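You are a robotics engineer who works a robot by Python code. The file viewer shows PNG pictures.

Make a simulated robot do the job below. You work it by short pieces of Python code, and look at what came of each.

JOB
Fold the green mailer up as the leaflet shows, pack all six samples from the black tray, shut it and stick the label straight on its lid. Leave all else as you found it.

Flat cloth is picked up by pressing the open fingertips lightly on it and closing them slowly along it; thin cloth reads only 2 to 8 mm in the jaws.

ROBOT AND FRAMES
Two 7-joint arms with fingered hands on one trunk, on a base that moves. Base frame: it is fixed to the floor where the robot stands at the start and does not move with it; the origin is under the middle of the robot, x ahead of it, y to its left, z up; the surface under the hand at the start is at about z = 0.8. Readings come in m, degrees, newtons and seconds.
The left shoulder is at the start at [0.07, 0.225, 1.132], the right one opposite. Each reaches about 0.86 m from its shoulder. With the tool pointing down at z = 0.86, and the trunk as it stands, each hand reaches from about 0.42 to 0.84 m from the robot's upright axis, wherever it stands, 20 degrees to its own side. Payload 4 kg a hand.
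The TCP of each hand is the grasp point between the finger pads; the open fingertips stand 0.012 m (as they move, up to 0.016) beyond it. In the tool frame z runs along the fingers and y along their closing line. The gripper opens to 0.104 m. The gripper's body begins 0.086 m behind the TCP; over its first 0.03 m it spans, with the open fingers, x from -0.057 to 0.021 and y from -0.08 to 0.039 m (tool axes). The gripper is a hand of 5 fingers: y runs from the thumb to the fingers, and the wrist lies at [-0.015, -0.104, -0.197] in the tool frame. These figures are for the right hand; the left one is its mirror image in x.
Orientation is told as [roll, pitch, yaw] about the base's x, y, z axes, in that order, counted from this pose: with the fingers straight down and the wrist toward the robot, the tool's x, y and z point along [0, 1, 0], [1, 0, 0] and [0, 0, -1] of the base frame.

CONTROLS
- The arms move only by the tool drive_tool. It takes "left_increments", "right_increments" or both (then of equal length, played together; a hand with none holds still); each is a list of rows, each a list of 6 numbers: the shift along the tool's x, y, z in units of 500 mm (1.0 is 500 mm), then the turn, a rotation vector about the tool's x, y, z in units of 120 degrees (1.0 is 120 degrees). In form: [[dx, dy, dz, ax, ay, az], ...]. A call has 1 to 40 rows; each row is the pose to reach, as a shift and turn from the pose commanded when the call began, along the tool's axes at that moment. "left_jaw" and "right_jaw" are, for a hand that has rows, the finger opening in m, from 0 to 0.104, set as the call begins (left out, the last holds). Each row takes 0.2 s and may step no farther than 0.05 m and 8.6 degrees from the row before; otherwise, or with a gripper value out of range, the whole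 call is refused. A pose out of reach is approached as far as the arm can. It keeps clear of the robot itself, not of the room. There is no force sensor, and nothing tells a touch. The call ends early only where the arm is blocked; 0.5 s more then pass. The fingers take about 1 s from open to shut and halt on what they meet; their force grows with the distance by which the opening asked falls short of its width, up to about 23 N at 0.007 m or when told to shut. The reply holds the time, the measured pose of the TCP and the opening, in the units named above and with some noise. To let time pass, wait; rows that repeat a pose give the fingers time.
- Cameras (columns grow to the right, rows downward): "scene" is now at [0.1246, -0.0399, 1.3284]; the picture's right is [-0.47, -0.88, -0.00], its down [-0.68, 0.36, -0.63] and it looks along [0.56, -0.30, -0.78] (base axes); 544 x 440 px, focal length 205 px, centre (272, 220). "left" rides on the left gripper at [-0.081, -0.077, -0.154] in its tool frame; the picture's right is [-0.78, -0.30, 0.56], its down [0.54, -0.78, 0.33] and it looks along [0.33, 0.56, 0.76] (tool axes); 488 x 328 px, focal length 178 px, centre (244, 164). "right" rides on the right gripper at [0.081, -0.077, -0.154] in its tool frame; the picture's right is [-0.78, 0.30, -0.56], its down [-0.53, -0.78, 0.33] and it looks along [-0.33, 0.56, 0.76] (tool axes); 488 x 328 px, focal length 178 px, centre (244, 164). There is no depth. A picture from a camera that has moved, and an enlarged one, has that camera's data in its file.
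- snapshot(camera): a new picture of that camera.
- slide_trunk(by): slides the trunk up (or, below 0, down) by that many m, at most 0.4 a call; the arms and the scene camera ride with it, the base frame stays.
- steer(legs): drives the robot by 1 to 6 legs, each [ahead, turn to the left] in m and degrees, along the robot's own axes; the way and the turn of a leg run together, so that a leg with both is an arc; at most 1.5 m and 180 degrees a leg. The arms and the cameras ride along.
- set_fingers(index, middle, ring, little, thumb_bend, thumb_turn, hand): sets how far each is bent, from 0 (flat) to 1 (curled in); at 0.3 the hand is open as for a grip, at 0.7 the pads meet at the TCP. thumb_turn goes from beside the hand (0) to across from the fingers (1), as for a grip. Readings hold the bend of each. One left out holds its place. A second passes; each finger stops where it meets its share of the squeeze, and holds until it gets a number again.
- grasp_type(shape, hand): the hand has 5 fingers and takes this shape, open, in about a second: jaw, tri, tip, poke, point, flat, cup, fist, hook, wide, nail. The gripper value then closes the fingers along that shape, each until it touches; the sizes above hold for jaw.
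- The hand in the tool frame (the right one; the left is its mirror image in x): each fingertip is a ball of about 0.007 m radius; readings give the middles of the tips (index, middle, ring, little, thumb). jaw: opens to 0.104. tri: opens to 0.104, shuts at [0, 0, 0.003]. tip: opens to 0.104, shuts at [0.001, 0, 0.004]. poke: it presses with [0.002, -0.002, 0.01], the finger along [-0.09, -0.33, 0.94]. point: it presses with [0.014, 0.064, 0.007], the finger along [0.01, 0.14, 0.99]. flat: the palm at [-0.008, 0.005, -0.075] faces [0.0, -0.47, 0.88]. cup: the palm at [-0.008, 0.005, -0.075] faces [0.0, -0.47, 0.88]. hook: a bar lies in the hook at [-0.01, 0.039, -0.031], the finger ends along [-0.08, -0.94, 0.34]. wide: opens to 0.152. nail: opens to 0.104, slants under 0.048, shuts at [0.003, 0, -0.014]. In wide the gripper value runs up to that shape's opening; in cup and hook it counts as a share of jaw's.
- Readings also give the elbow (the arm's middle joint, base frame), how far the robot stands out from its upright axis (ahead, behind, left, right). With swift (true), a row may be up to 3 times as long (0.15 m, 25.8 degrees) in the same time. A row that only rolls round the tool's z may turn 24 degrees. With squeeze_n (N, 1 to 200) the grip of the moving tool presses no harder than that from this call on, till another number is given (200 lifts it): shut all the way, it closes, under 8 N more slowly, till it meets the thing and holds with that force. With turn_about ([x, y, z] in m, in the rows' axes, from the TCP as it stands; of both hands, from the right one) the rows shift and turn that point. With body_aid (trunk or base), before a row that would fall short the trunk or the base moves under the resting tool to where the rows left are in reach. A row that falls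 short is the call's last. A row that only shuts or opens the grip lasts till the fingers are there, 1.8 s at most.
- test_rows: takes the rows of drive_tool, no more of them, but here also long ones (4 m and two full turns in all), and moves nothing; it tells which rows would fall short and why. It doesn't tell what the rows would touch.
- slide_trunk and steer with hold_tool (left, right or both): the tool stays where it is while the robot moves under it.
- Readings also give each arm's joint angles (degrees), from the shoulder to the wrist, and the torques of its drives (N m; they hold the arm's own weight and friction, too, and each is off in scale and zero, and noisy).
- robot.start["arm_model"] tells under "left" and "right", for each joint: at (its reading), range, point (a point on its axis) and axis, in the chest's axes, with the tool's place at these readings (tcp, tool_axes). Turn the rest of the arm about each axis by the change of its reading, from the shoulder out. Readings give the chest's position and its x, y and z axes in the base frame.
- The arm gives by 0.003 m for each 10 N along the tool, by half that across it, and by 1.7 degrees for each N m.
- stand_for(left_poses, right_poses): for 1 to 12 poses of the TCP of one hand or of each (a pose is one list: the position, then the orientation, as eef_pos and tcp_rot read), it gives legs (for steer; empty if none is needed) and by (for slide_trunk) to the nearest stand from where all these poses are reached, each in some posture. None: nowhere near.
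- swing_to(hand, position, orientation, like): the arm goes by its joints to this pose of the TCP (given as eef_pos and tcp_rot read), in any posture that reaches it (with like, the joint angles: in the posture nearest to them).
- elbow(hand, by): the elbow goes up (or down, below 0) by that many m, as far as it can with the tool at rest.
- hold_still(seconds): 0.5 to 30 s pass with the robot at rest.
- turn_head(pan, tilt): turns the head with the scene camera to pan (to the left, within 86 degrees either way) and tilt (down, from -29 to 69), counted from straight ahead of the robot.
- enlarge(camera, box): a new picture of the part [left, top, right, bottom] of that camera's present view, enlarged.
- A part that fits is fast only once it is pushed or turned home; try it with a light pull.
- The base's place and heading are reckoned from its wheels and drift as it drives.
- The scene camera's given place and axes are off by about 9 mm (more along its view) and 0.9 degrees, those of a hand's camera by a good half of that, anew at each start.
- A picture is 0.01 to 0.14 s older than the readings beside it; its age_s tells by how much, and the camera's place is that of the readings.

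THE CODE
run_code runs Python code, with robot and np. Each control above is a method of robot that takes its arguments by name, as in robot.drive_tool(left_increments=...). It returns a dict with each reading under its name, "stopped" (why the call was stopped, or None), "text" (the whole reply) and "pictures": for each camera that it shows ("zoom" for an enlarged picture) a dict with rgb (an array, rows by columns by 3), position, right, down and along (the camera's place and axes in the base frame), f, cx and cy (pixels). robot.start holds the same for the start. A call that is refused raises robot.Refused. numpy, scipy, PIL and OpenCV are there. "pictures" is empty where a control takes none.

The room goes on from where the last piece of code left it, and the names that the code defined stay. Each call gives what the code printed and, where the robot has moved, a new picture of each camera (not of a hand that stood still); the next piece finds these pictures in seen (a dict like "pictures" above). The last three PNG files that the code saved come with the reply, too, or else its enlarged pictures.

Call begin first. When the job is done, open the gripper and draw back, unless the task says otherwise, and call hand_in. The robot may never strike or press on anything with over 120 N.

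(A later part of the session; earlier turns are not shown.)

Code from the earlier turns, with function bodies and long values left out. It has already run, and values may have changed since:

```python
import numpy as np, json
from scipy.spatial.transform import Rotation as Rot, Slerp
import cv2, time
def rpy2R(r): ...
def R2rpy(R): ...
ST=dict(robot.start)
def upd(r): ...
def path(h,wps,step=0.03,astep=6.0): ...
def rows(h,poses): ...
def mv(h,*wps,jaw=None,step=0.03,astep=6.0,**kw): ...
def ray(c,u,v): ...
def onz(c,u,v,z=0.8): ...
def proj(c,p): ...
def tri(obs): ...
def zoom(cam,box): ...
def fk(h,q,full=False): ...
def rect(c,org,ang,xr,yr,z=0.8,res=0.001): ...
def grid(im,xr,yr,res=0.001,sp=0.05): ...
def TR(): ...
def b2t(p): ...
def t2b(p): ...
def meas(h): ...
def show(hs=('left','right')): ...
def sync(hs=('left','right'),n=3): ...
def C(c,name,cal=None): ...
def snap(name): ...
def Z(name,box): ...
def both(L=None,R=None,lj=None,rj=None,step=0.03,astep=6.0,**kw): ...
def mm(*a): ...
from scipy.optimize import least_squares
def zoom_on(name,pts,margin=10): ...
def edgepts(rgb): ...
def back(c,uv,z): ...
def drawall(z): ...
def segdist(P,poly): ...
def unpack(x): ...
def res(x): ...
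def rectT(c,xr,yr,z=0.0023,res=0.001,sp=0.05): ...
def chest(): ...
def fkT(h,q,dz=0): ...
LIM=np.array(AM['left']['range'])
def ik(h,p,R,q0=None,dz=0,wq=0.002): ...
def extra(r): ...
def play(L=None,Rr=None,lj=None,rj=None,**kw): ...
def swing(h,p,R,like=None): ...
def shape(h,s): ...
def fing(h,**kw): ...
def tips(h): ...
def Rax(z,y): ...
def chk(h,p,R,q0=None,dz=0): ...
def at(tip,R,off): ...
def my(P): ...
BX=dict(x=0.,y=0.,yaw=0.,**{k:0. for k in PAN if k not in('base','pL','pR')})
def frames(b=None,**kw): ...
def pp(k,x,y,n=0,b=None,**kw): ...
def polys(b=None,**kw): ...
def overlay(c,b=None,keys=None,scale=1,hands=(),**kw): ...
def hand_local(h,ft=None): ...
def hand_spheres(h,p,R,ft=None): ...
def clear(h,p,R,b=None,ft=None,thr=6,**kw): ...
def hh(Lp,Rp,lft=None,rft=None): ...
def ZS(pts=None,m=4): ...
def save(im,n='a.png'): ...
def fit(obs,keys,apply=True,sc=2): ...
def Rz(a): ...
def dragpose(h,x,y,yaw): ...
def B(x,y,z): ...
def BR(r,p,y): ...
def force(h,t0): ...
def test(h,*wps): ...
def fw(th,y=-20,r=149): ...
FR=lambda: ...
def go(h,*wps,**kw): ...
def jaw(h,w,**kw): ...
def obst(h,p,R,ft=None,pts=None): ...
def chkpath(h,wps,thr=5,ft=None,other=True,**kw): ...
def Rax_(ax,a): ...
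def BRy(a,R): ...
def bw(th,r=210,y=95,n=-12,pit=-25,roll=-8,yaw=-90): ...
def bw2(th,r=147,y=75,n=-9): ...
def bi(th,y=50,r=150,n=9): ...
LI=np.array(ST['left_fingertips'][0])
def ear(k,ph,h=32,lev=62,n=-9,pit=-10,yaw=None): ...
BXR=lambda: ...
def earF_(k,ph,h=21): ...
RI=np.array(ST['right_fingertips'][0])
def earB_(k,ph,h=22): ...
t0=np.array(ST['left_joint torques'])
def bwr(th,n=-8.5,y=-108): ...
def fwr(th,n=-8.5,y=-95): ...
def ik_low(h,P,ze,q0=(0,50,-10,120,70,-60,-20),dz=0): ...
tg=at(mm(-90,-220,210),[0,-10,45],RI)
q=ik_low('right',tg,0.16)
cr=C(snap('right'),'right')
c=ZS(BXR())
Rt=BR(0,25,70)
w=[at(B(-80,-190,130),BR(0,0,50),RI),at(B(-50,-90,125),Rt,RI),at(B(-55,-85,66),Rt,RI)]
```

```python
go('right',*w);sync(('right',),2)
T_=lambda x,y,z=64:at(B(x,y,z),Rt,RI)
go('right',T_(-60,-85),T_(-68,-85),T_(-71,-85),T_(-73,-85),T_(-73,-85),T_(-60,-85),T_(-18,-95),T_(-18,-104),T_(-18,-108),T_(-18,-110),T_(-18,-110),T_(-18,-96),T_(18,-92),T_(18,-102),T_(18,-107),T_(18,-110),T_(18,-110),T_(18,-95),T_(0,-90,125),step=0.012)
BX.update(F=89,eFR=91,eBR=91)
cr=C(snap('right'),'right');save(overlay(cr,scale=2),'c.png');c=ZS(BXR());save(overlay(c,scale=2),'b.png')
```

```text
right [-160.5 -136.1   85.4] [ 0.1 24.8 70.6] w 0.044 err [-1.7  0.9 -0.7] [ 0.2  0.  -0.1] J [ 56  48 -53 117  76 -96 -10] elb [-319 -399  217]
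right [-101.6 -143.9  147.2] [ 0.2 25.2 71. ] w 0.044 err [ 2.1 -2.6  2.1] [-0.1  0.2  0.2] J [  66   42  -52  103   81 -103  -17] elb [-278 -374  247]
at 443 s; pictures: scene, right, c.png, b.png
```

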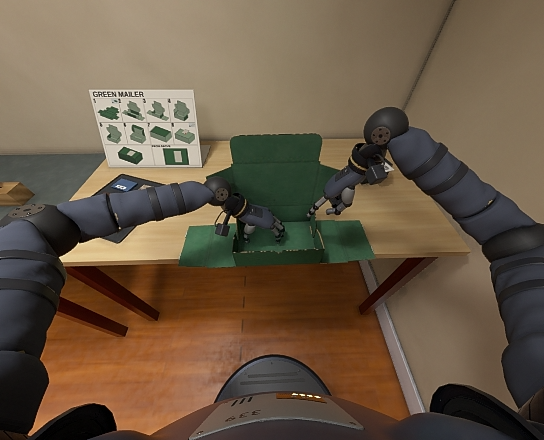

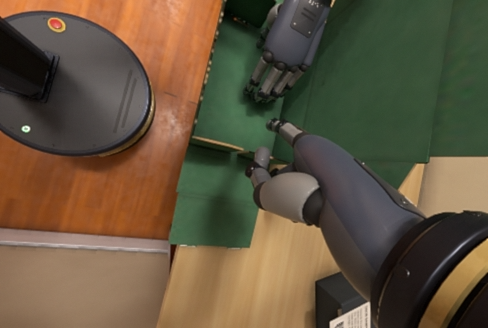

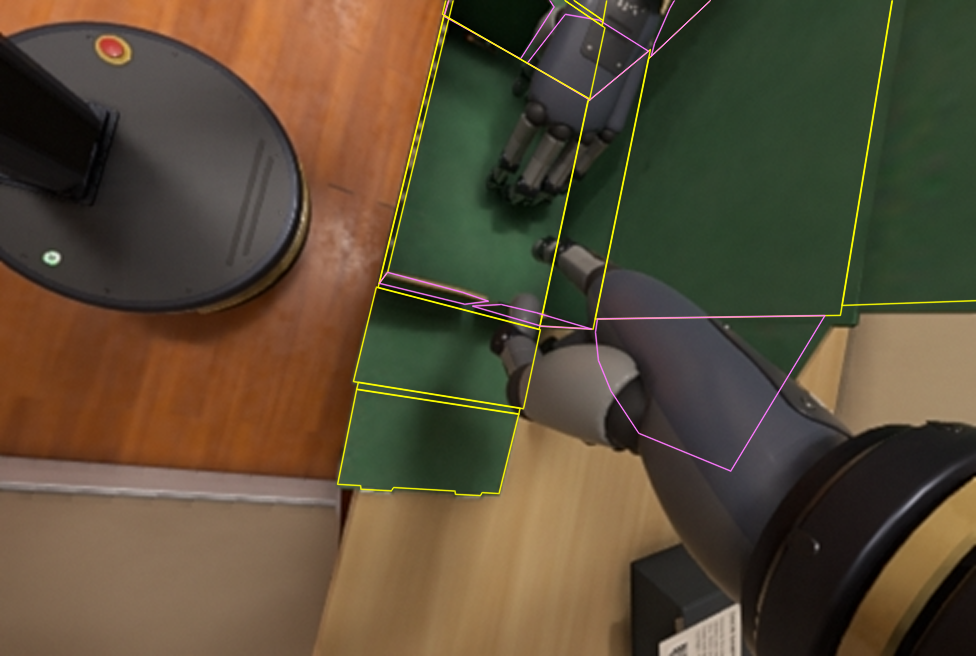

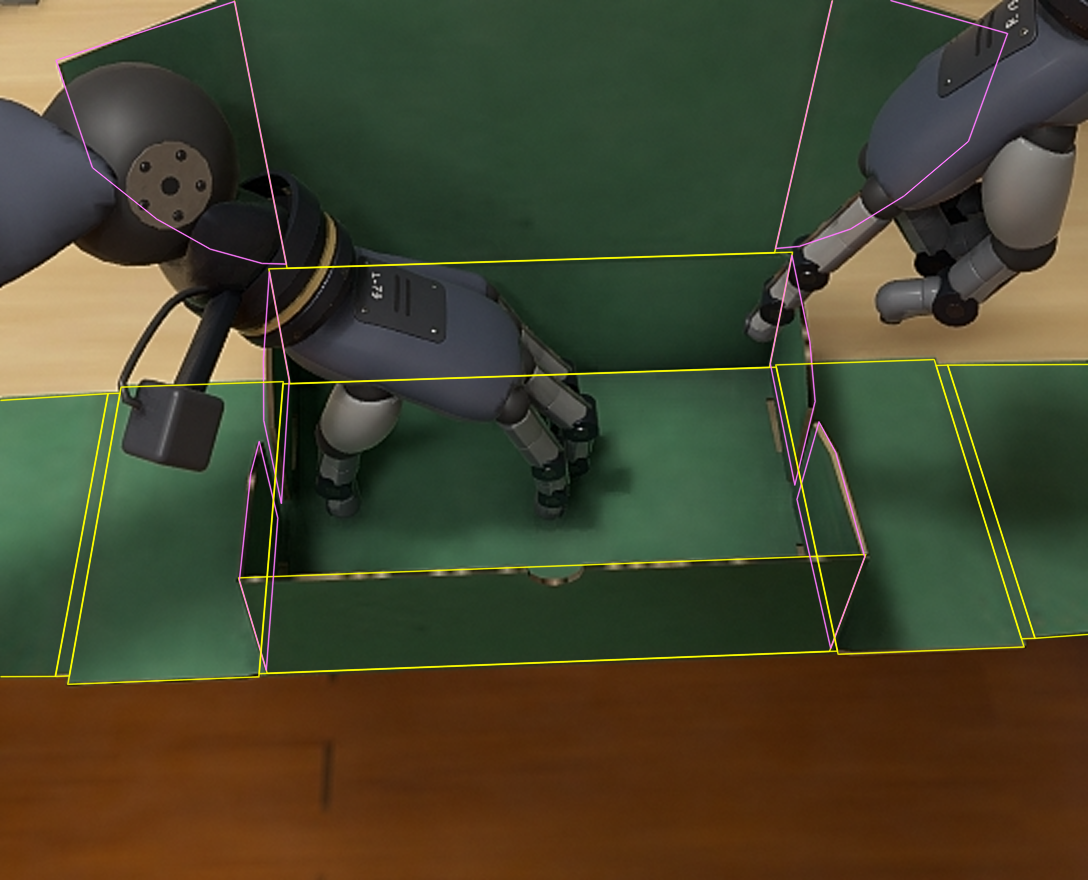

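```python
def sw(s,th,x=None,n=None,r=193,yaw=None):
    sy=1 if s=='L' else -1; k='S'+s
    x=np.interp(th,[15,45],[X0,-45]) if x is None else x
    n=np.interp(th,[0,30,50],[-17,-14,-9.5]) if n is None else n
    yaw=np.interp(th,[0,30,88],[30,35,55]) if yaw is None else yaw
    return at(pp(k,x,sy*r,n,**{k:th}),BR(0,-18,-sy*yaw),LI if s=='L' else RI)
X0=-65.5
for th in(-12,0,10,20,30,45,60,75,88):
    P=sw('R',th);print(th,((P[0]+P[1]@RI)*1000).round(),clear('right',*P,thr=8,SR=max(th,0)))
w=[at(B(-70,-170,140),BR(0,5,55),RI),at(B(-112,-215,60),BR(0,-15,34),RI),at(B(-105,-215,-32),BR(0,-18,30),RI),sw('R',-12)];chkpath('right',w)
```

```text
-12 [-148. -150.  -29.] {'idx-SR': 7, 'idx-table': 2}
0 [-148. -155.  -16.] {'idx-SR': -4, 'idx-IR': 2, 'idx-table': 2}
10 [-148. -157.   -3.] {'idx-SR': -3, 'idx-IR': 1, 'idx-table': 2}
20 [-145. -157.   10.] {'idx-SR': -1, 'idx-IR': 0, 'idx-table': 5}
30 [-138. -153.   23.] {'idx-SR': 1, 'idx-IR': 0}
45 [-128. -143.   41.] {'idx-SR': 1, 'idx-IR': 4}
60 [-128. -130.   54.] {'idx-SR': 0}
75 [-128. -115.   63.] {'idx-SR': 0}
88 [-129. -100.   68.] {'idx-eFR': 6, 'idx-SR': 0}
path {'idx-table': 2} other hand (92, 'mid', 'idx') printer (311, 'lit') test None
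at 443 s; pictures: scene
```

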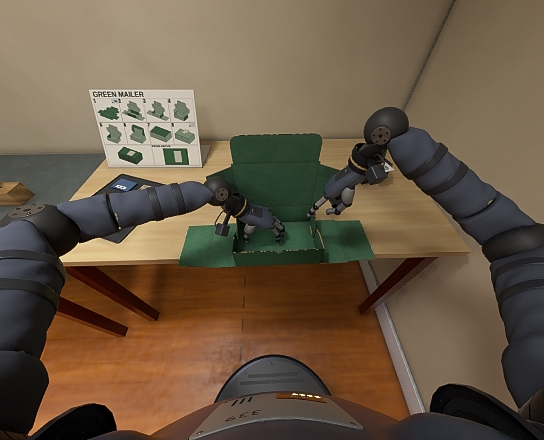

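```python
X0=-69
go('right',*w[:2]);r=upd(robot.elbow(hand='right',by=-0.06)) if b2t(ST['right_elbow'])[2]>0.2 else None
go('right',w[2]);sync(('right',),2)
go('right',sw('R',-12),step=0.012)
go('right',*[sw('R',t) for t in range(-6,61,6)],step=0.012,astep=4)
upd(robot.hold_still(seconds=0.5));print(force('left',t0).round(1),(tips('right')[0]*1000).round())
BX['SR']=60
cr=C(snap('right'),'right');save(overlay(cr,scale=2),'c.png');c=ZS(BXR());save(overlay(c,scale=2),'b.png')
```

```text
right [-257.3 -235.6   16.6] [ -0.3 -14.8  34.6] w 0.044 err [-1.1 -1.3 -0.2] [-0.4 -0.  -0.2] J [  68  104 -112  137   16   -9   47] elb [-574 -491  355]
right [-250.8 -234.4  -76.2] [  0.3 -17.8  30.7] w 0.044 err [ 0.2 -5.8  3.2] [0.1 0.3 0.1] J [ 34  88 -97 124 -66 -23 126] elb [-499 -494  314]
right [-216.9 -199.2  -78.4] [ -0.6 -18.   30.9] w 0.044 err [-1.6  2.  -1.6] [-0.5 -0.3  0. ] J [ 38  81 -96 124 -46 -24 107] elb [-471 -488  287]
right [-176.2 -194.1    6.6] [ -0.2 -18.1  45.8] w 0.042 err [-0.3  1.4 -0.4] [-0.1 -0.2 -0.3] J [  88   86 -126  124   62   -4    4] elb [-474 -495  325]
[-0.9 -0.2 17.9] [-126. -130.   56.]
at 458 s; pictures: scene, right, c.png, b.png
```

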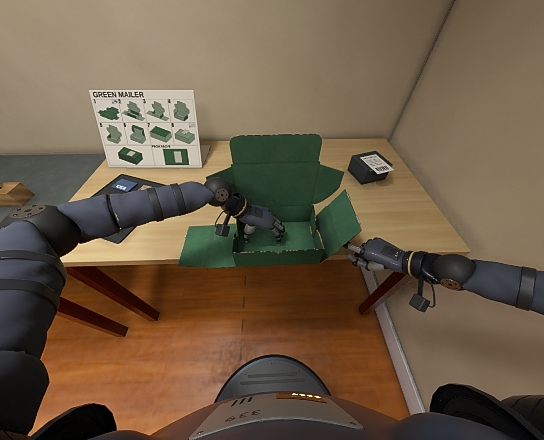

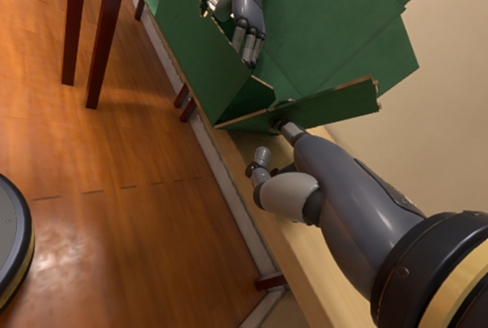

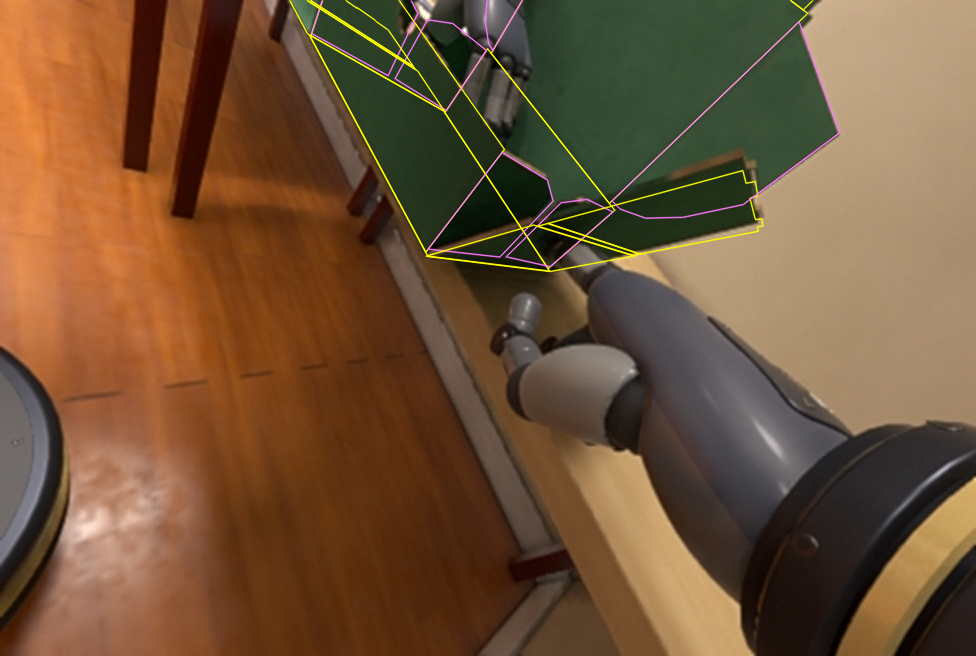

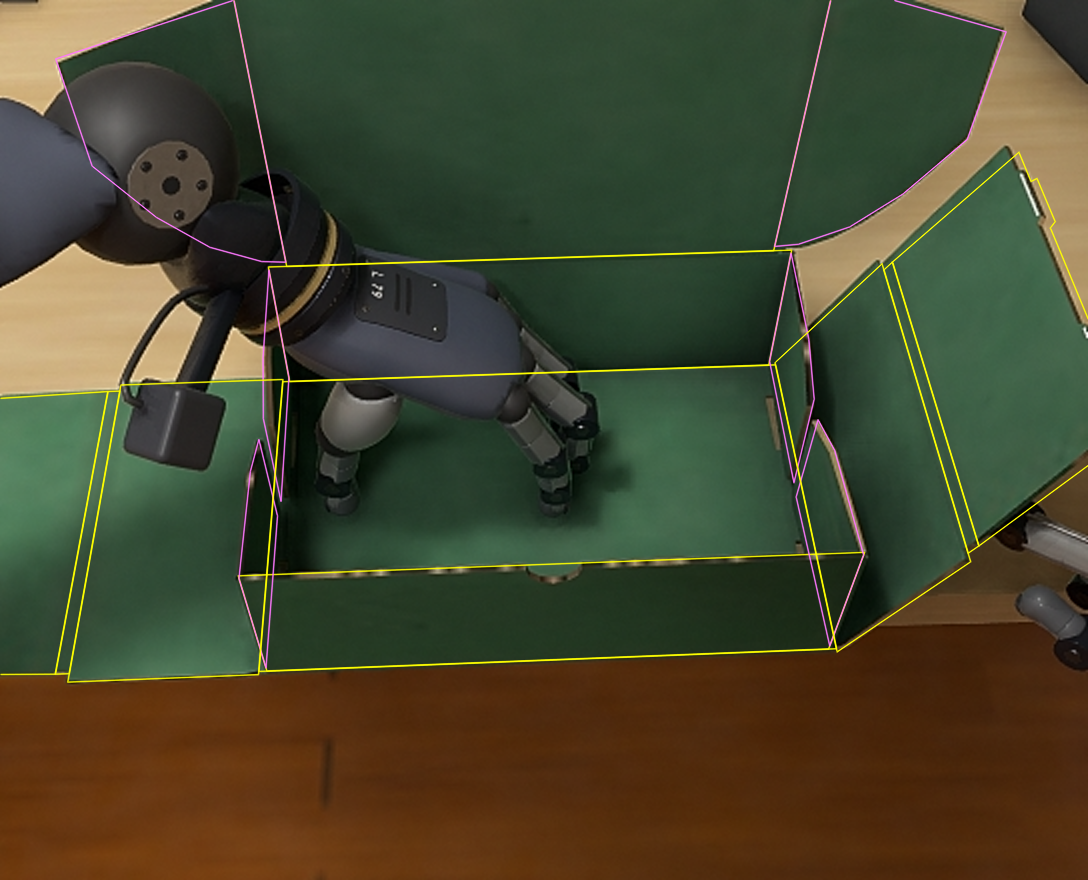

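```python
go('right',sw('R',66,x=-38,yaw=52),sw('R',72,x=-30,yaw=60),sw('R',78,x=-22,yaw=68),sw('R',83,x=-15,yaw=74),sw('R',87,x=-12,yaw=78),step=0.012,astep=4)
upd(robot.hold_still(seconds=0.5));print(force('left',t0).round(1),(tips('right')[0]*1000).round())
BX['SR']=88
BXR=lambda:[B(-100,220,0),B(-100,-240,0),B(100,220,170),B(100,-240,170)]
c=ZS(BXR());save(overlay(c,scale=2),'a.png')
go('right',sw('R',75,x=-12,yaw=78),sw('R',62,x=-12,yaw=78),at(B(-12,-200,42),BR(0,-20,78),RI),at(B(-12,-265,45),BR(0,-20,78),RI),step=0.012,astep=4)
upd(robot.hold_still(seconds=0.5));BX['SR']=48
cr=C(snap('right'),'right');save(overlay(cr,scale=2),'c.png');c=ZS(BXR());save(overlay(c,scale=2),'b.png')
```

```text
right [-102.7 -180.8   20. ] [ -0.3 -17.9  78.5] w 0.0431 err [-2.3  1.  -0.2] [-0.2 -0.3 -0.3] J [ 42  65 -57  94 124 -54 -75] elb [-403 -451  234]
[ 0.2 -1.2 17.3] [-93. -97.  68.]
right [-100.8 -303.1   -6.8] [ -0.5 -20.1  78.6] w 0.0439 err [-2.3  2.9 -1.6] [ 0.  -0.5 -0.3] J [ 36  66 -49  73 134 -70 -96] elb [-417 -462  230]
at 467 s; pictures: scene, right, a.png, c.png, b.png
```

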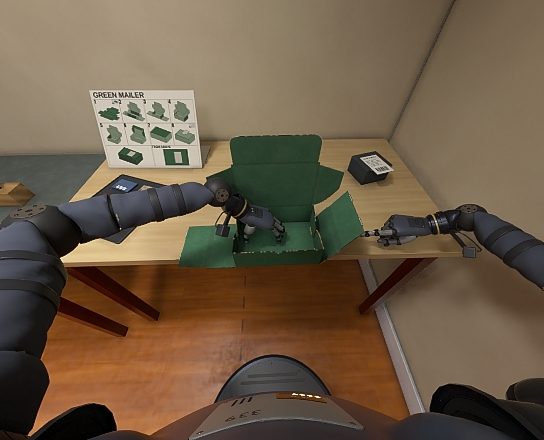

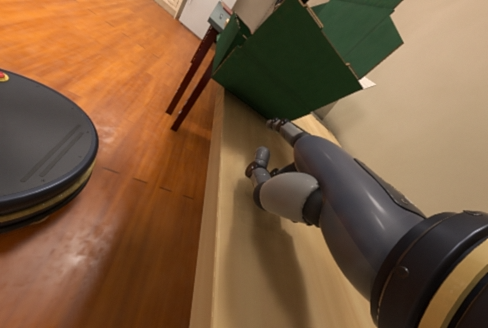

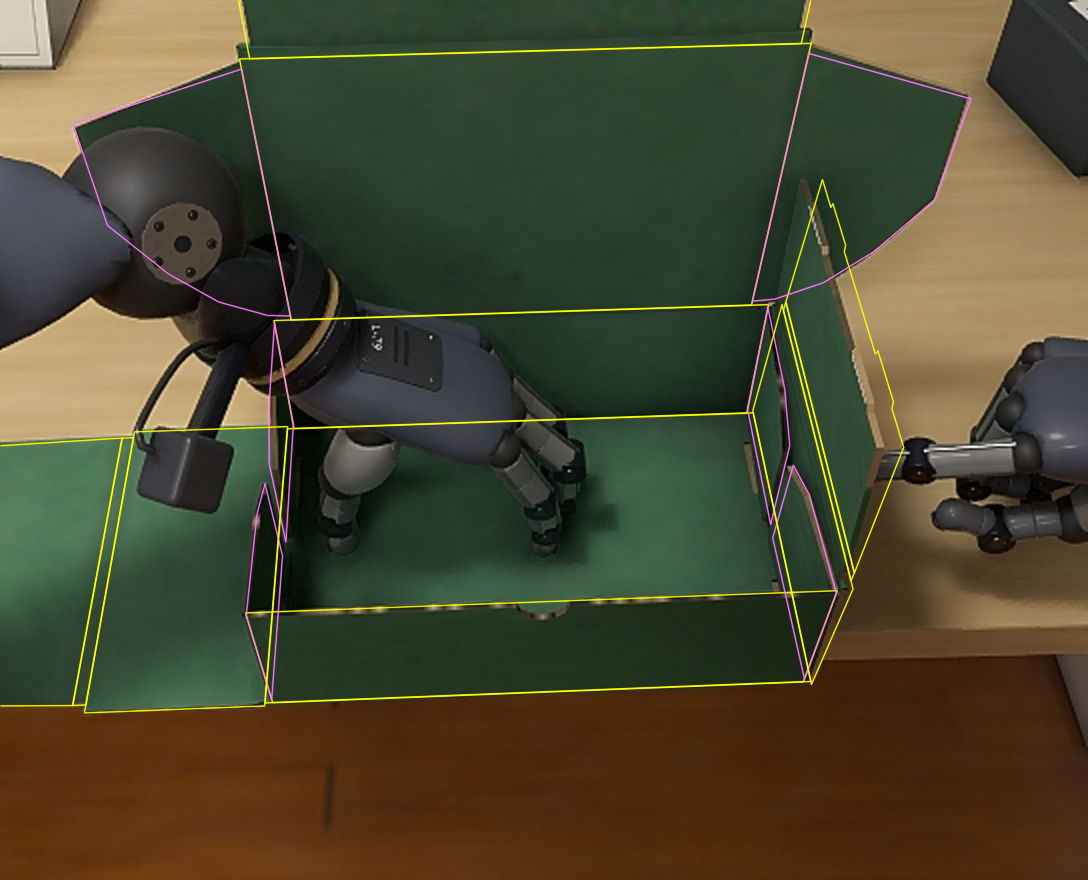

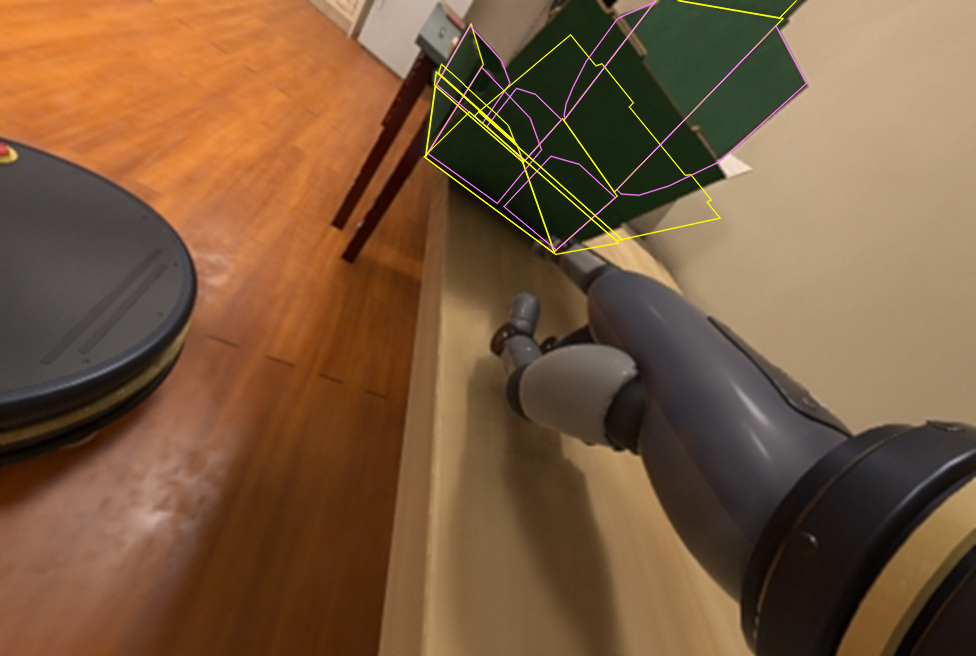

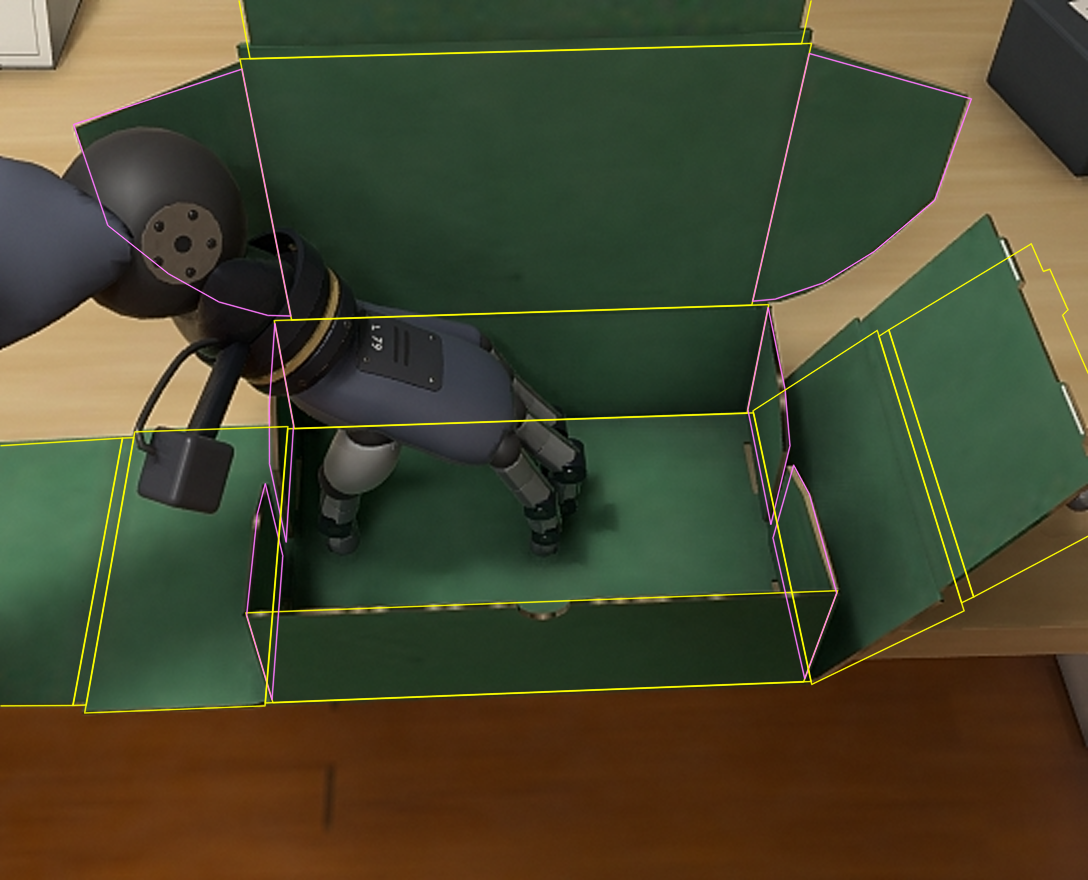

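```python
BX['SR']=59
go('right',(B(-5,-330,130),BR(0,-25,88)))
shape('right','jaw');jaw('right',0.02)
FT={}
for b_ in(0.66,0.6,0.52,0.44,0.36,0.28,0.21,0.15):
    fing('right',index=b_,middle=b_,ring=b_,little=b_,thumb_bend=0.64,thumb_turn=1.0);FT[b_]=np.array(ST['right_fingertips']);print(b_,ST['right_bend'],(FT[b_]*1000).round().astype(int).tolist())
```

```text
right [ -89.5 -289.7  128.6] [ -0.5 -24.6  88.8] w 0.0439 err [-3.2  2.  -1.4] [-0.4 -0.4 -0.1] J [ 51  65 -47  73 135 -88 -87] elb [-388 -459  256]
right w 0.0184 [0.62, 0.63, 0.62, 0.62, 0.64, 1.0]
0.66 [0.65, 0.66, 0.66, 0.66, 0.65, 1.0] [[6, 13, 4], [-12, 12, 4], [-27, 13, 0], [-43, 14, -13], [0, -16, 4]]
0.6 [0.6, 0.6, 0.6, 0.6, 0.65, 1.0] [[6, 20, 4], [-11, 20, 4], [-27, 21, 0], [-43, 22, -12], [0, -16, 4]]
0.52 [0.52, 0.52, 0.52, 0.52, 0.65, 1.0] [[6, 30, 4], [-11, 30, 4], [-28, 31, -1], [-43, 32, -11], [0, -16, 4]]
0.44 [0.44, 0.44, 0.44, 0.44, 0.65, 1.0] [[6, 41, 3], [-11, 41, 4], [-28, 42, -1], [-42, 43, -13], [0, -16, 4]]
0.36 [0.36, 0.36, 0.36, 0.36, 0.66, 1.0] [[6, 51, 4], [-11, 51, 4], [-28, 52, 1], [-43, 51, -16], [0, -16, 4]]
0.28 [0.29, 0.28, 0.28, 0.3, 0.66, 1.0] [[6, 60, 2], [-11, 63, 4], [-28, 63, -1], [-42, 57, -19], [0, -15, 4]]
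0.21 [0.22, 0.21, 0.21, 0.22, 0.65, 1.0] [[7, 70, -2], [-11, 75, 1], [-29, 71, -6], [-46, 63, -23], [0, -15, 4]]
0.15 [0.15, 0.15, 0.15, 0.15, 0.37, 1.0] [[9, 78, -7], [-12, 84, -4], [-30, 80, -9], [-48, 68, -27], [0, -16, 3]]
at 479 s; pictures: scene, right
```

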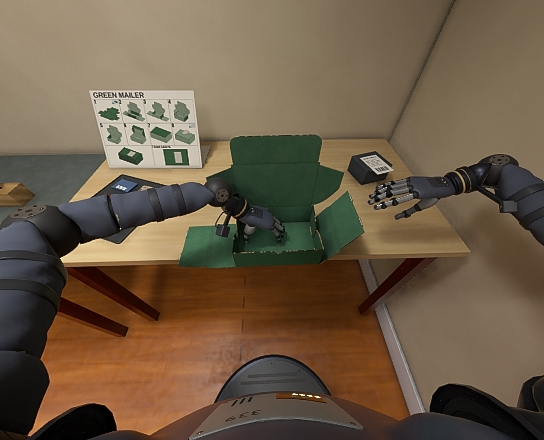

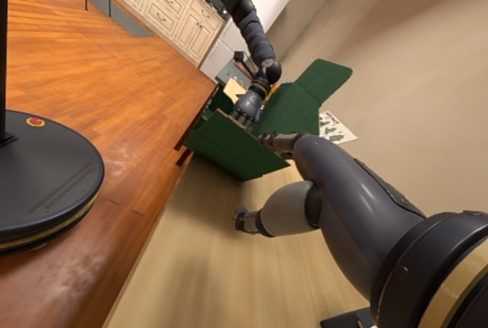

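```python
from scipy.optimize import brentq
def ftm(s,b): return FT[b]*np.array([-1 if s=='L' else 1,1,1])
def inpt(s,S,I,r=56,x=0,n=-8.7):
    sy=1 if s=='L' else -1;return pp('I'+s,x,sy*(214+r),n,**{'S'+s:S,'I'+s:I})
XR=-10
def rollA(s,S,I,pit=-37,r=58,n=-8.7):
    sy=1 if s=='L' else -1
    return at(inpt(s,S,I,r,XR+11,n),BR(0,pit,-90*sy),ftm(s,0.21)[1])
def rollB(s,b,zt=38,ut=-9.3):
    sy=1 if s=='L' else -1;f=ftm(s,b);th=B(XR,sy*(126-ut),zt);D=np.linalg.norm((f[1]-f[4])[1:])
    def uz(I):
        d=(inpt(s,90,I,np.interp(I,[90,180],[58,48]))-th)@Rz(BX['yaw']);return np.array([-sy*d[1],d[2]])
    I=brentq(lambda I:np.linalg.norm(uz(I))-D,70,200);e=np.degrees(np.arctan2(uz(I)[1],uz(I)[0]));e0=np.degrees(np.arctan2(-(f[1]-f[4])[2],(f[1]-f[4])[1]))
    return at(th,BR(0,-(e-e0),-90*sy),f[4]),I,-(e-e0)
for S,I in[(50,0),(59,0),(70,10),(90,25),(90,45),(90,70),(90,85)]:
    P=rollA('R',S,I);q,e=ik('right',*P);print(S,I,clear('right',*P,ft=FT[0.21],SR=max(S,59),IR=I,thr=5),hh(meas('left'),P,rft=FT[0.21]),q.round().astype(int),round(e,1),((P[0]+P[1]@FT[0.21][4]-B(0,-126,0))*1000).round())
for b_ in sorted(FT)[1:]:
    P,I,pit=rollB('R',b_);q,e=ik('right',*P);print(b_,round(I),round(pit),clear('right',*P,ft=FT[b_],SR=90,IR=I,thr=5),hh(meas('left'),P,rft=FT[b_]),q.round().astype(int),round(e,1))
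```

```text
50 0 {} (202, 'mid', 'mid') [ 42  58 -46  66 142 -88 -98] 0.0 [  -8. -171.   51.]
59 0 {'mid-IR': 1} (189, 'mid', 'mid') [ 42  59 -46  71 143 -84 -95] 0.0 [  -8. -153.   66.]
70 10 {'mid-IR': 1} (165, 'mid', 'mid') [ 42  59 -46  78 142 -79 -91] 0.0 [  -9. -119.   83.]
90 25 {'mid-IR': 0} (114, 'mid', 'mid') [ 43  56 -47  86 139 -70 -85] 0.0 [-10. -53.  89.]
90 45 {'idx-IR': 5, 'mid-IR': 0} (94, 'mid', 'mid') [ 43  54 -48  87 137 -67 -84] 0.0 [-10. -33.  80.]
90 70 {'idx-IR': 2, 'mid-IR': 0} (68, 'mid', 'mid') [ 41  51 -49  87 136 -65 -85] 0.0 [-10. -16.  60.]
90 85 {'thumb-SR': 1, 'idx-IR': 1, 'mid-IR': 0, 'ring-IR': 4} (53, 'mid', 'mid') [ 40  50 -50  85 135 -65 -86] 0.0 [-10. -10.  45.]
0.21 93 -36 {'thumb-SR': 1, 'idx-IR': 0, 'mid-IR': 0, 'ring-IR': 3} (47, 'mid', 'mid') [ 41  50 -50  85 134 -64 -86] 0.0
0.28 112 -27 {'thumb-SR': 1, 'idx-IR': 0, 'mid-IR': 1, 'ring-IR': 4} (40, 'mid', 'mid') [ 45  51 -54  89 125 -62 -78] 0.0
0.36 127 -20 {'thumb-SR': 1, 'idx-IR': 0, 'mid-IR': 1, 'ring-IR': 3} (43, 'mid', 'mid') [ 48  51 -56  92 117 -63 -69] 0.0
0.44 140 -13 {'thumb-SR': 1, 'idx-IR': 1, 'mid-IR': 1, 'ring-IR': 3} (49, 'mid', 'mid') [ 51  50 -58  94 109 -64 -63] 0.0
0.52 154 -6 {'thumb-SR': 1, 'idx-IR': 0, 'mid-IR': 0, 'ring-IR': 3} (48, 'mid', 'mid') [ 54  48 -59  96 101 -67 -55] 0.0
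0.6 167 0 {'thumb-SR': 1, 'idx-IR': 1, 'mid-IR': 0, 'ring-IR': 2} (45, 'mid', 'mid') [ 56  46 -61  97  95 -71 -49] 0.0
0.66 176 4 {'thumb-SR': 1, 'idx-IR': 1, 'mid-IR': 1, 'ring-IR': 2, 'lit-IR': 5} (46, 'mid', 'ring') [ 57  45 -61  98  91 -73 -46] 0.0
at 479 s; pictures: none, as the robot has not moved
```

```python
def setf(h,b): fing(h,index=b,middle=b,ring=b,little=b,thumb_bend=0.64,thumb_turn=1.0)
fing('right',index=0.3,middle=0.3,ring=0.3,little=0.3,thumb_bend=0.64,thumb_turn=1.0);setf('right',0.21);print(np.round(np.array(ST['right_fingertips'])*1000))
go('right',rollA('R',48,0));sync(('right',),2)
go('right',*[rollA('R',S,I) for S,I in[(48,0),(55,0),(62,3),(70,10),(78,16),(85,21),(90,27),(90,36),(90,45)]],step=0.012)
upd(robot.hold_still(seconds=0.5));print(force('left',t0).round(1),ST['right_bend'])
BX.update(SR=90,IR=45)
cr=C(snap('right'),'right');save(overlay(cr,scale=2),'c.png');c=ZS(BXR());save(overlay(c,scale=2),'b.png')
```

```text
[[  8.  67.  -0.]
 [-11.  73.   1.]
 [-29.  73.  -5.]
 [-46.  63. -23.]
 [  0. -16.   3.]]
right [ -90.9 -249.4   56.7] [  0.  -36.6  90.8] w 0.0727 err [ 0.8  3.3 -2.9] [-0.4 -0.   0.1] J [ 43  58 -48  65 143 -87 -99] elb [-377 -437  213]
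right [ -96.2 -112.1   93.3] [ -0.6 -37.4  91.1] w 0.0727 err [-2.8 -0.7  1.6] [ 0.4 -0.5  0. ] J [ 44  56 -51  88 140 -66 -85] elb [-367 -429  206]
[ 0.4 -1.3 17.3] [0.21, 0.23, 0.21, 0.21, 0.63, 1.0]
at 488 s; pictures: scene, right, c.png, b.png
```

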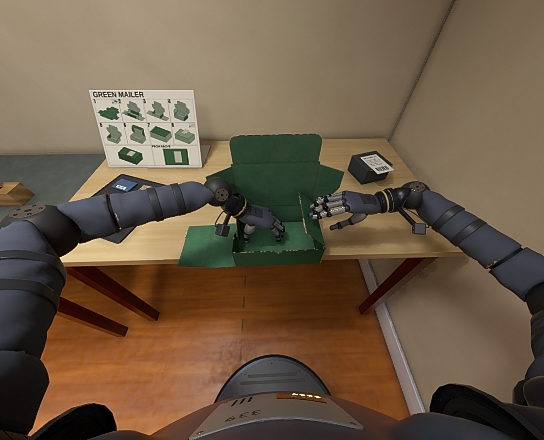

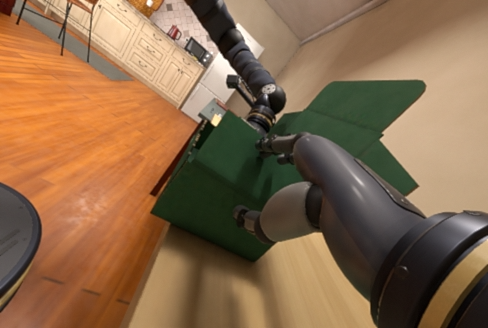

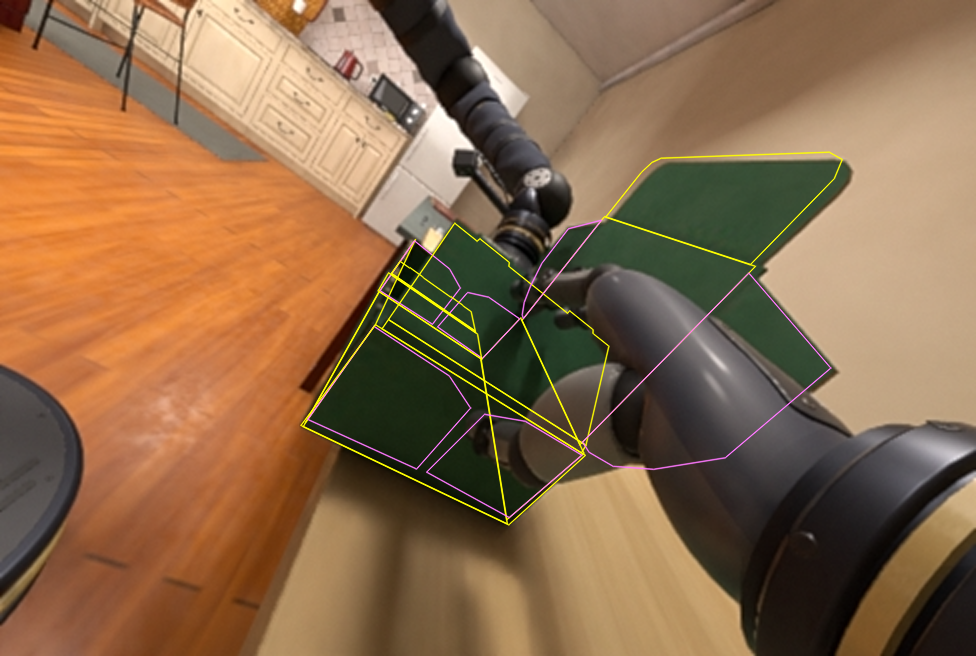

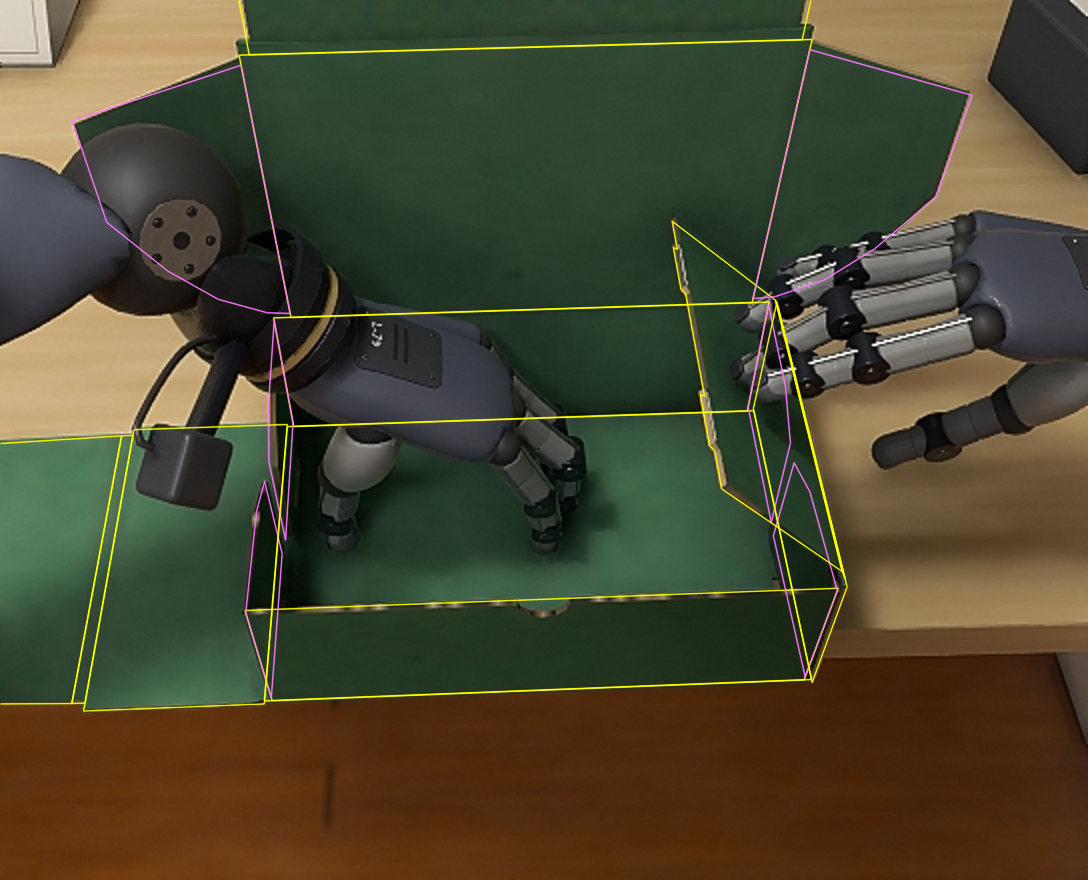

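```python
go('right',*[rollA('R',90,I) for I in(53,61,69,77,85)],rollB('R',0.21)[0],step=0.012)
for b_ in(0.28,0.36,0.44):
    P,I,pit=rollB('R',b_);go('right',P,astep=3);setf('right',b_);print(b_,I,ST['right_bend'])
BX.update(IR=I);print(force('left',t0).round(1))
cr=C(snap('right'),'right');save(overlay(cr,scale=2),'c.png');c=ZS(BXR());save(overlay(c,scale=2),'b.png');cl=C(snap('left'),'left');save(overlay(cl,scale=2),'a.png')
```

```text
right [-96.3 -87.8  51.3] [ -0.3 -36.2  91. ] w 0.0739 err [-2.9 -0.8  1.5] [ 0.4 -0.2  0.1] J [ 42  51 -52  86 136 -63 -87] elb [-360 -414  184]
right [-96.7 -86.4  49.9] [ -0.2 -27.7  90.4] w 0.0709 err [-3.3 -1.   1.7] [ 0.4 -0.2 -0.4] J [ 47  53 -57  91 128 -60 -79] elb [-352 -417  201]
0.28 111.96800029571594 [0.29, 0.28, 0.28, 0.3, 0.64, 1.0]
right [-95.7 -83.9  48.5] [ -0.2 -20.2  90.4] w 0.0586 err [-2.1 -0.1  1.8] [ 0.4 -0.2 -0.4] J [ 52  53 -61  93 120 -60 -70] elb [-341 -415  213]
0.36 127.14194606337794 [0.35, 0.39, 0.36, 0.36, 0.62, 1.0]
right [-97.2 -82.1  48.4] [  0.  -13.6  90.3] w 0.052 err [-3.7  0.8  3.2] [ 0.3  0.  -0.4] J [ 56  52 -64  96 113 -61 -63] elb [-329 -414  225]
0.44 139.9296209263694 [0.45, 0.44, 0.44, 0.44, 0.64, 1.0]
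[-0.5 -0.2 17.7]
at 497 s; pictures: scene, right, c.png, b.png, a.png
```

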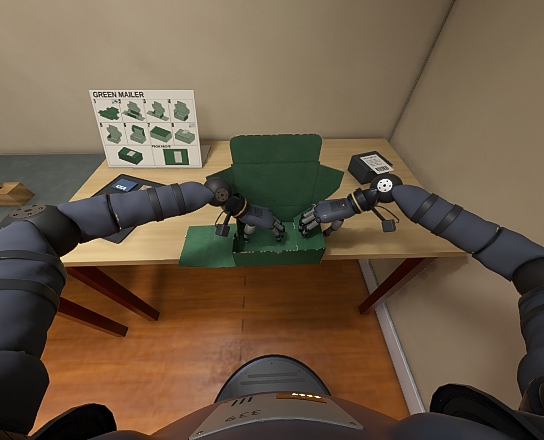

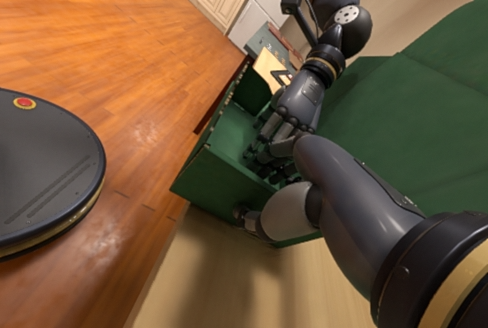

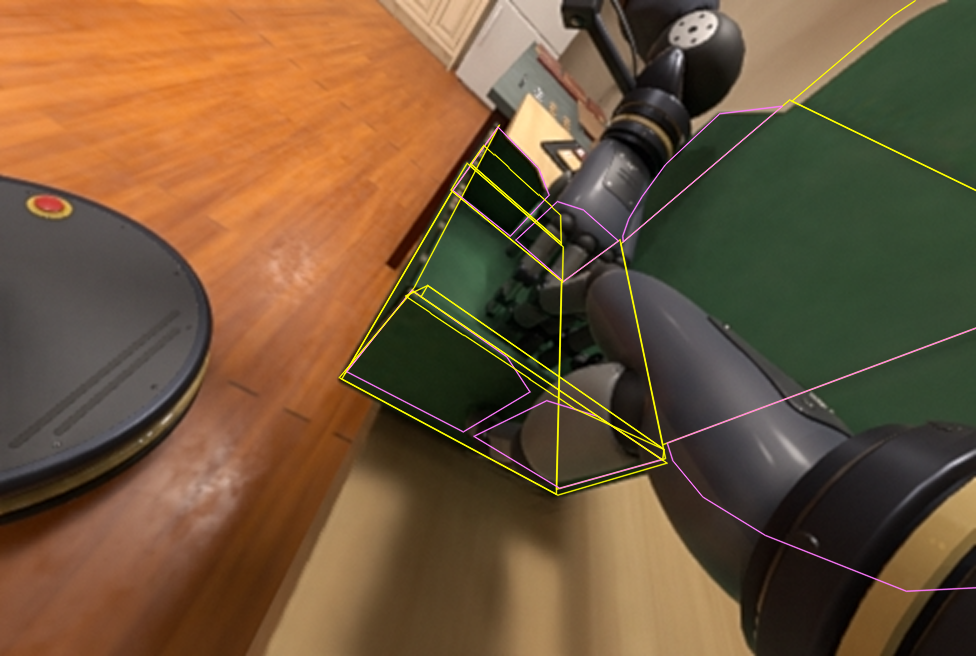

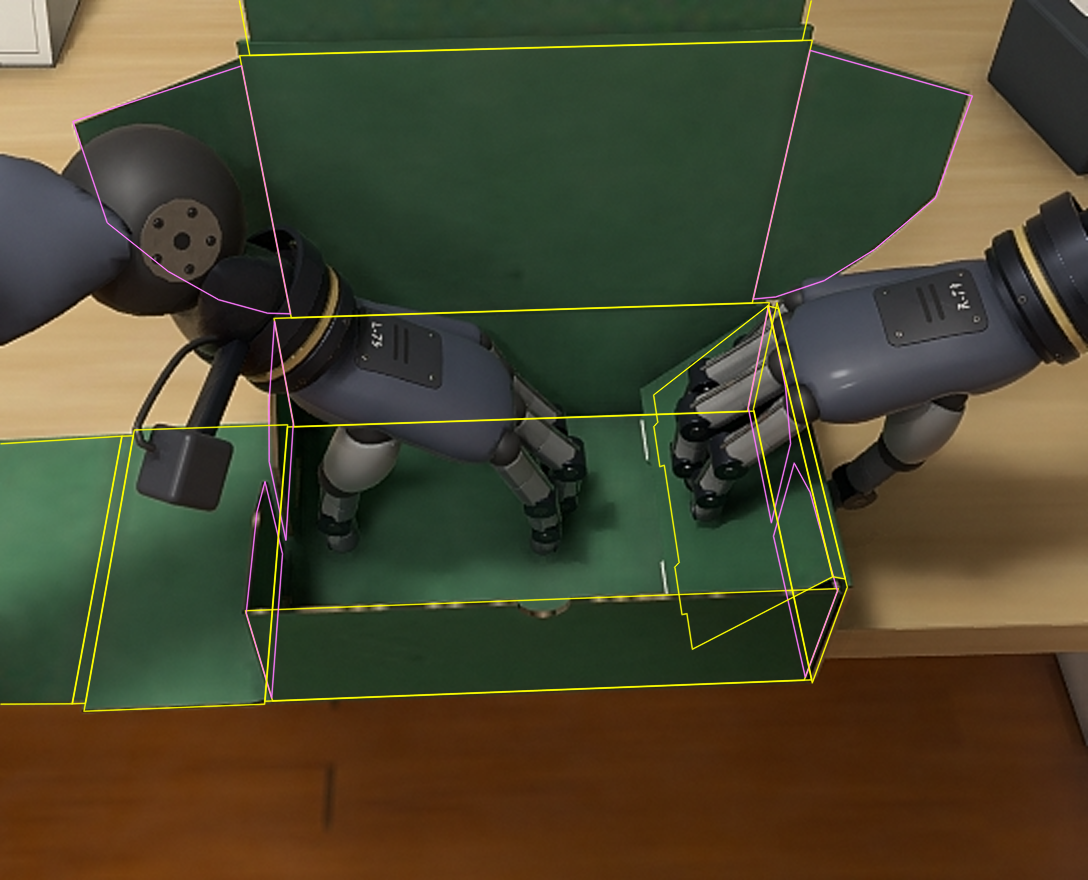

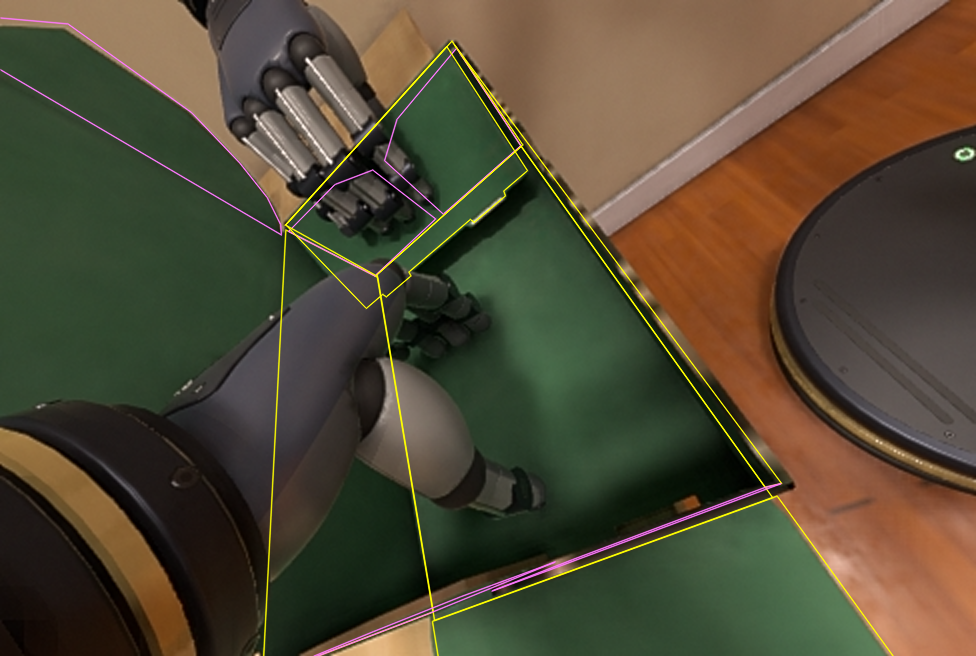

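```python
for b_ in(0.52,0.6,0.66):
    P,I,pit=rollB('R',b_,zt=35);go('right',P,astep=3);setf('right',b_);print(b_,I,ST['right_bend'],(((tips('right')-B(0,-126,0))@Rz(BX['yaw']))*1000).round()[[0,1,2,4]].tolist())
BX.update(IR=I);print(force('left',t0).round(1))
c=ZS([B(-90,-60,0),B(90,-60,0),B(-90,-140,90),B(90,-140,90)]);save(cv2.resize(c['rgb'],None,fx=2,fy=2),'b.png');cl=Z('left',[130,10,290,150]);save(overlay(cl,scale=2,keys=['base']),'a.png')
```

```text
right [-95.9 -82.4  43.8] [-0.4 -9.7 90.6] w 0.0424 err [-2.3  0.   2.7] [ 0.5 -0.4 -0.2] J [ 59  52 -68  96 110 -60 -60] elb [-324 -409  232]
0.52 154.49128188659634 [0.57, 0.55, 0.52, 0.41, 0.64, 1.0] [[-19.0, 30.0, 43.0], [-2.0, 33.0, 43.0], [13.0, 35.0, 47.0], [-14.0, -9.0, 37.0]]
right [-96.4 -83.3  42.8] [-0.3 -4.8 90.3] w 0.024 err [-2.9 -1.3  2.9] [ 0.2 -0.3 -0.4] J [ 61  50 -70  98 105 -62 -54] elb [-314 -404  237]
0.6 166.8368902624165 [0.59, 0.6, 0.6, 0.54, 0.63, 1.0] [[-18.0, 26.0, 41.0], [-1.0, 27.0, 42.0], [15.0, 26.0, 45.0], [-12.0, -11.0, 39.0]]
right [-96.3 -79.9  42.4] [ 0.  -2.6 90.5] w 0.0244 err [-2.8  1.9  3. ] [ 0.1  0.  -0.2] J [ 62  50 -71  98 102 -63 -52] elb [-308 -401  239]
0.66 175.9508543078352 [0.62, 0.63, 0.64, 0.66, 0.66, 1.0] [[-20.0, 24.0, 38.0], [2.0, 25.0, 39.0], [16.0, 21.0, 44.0], [-12.0, -9.0, 38.0]]
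[ 0.4 -2.2 17. ]
at 502 s; pictures: scene, right, b.png, a.png
```

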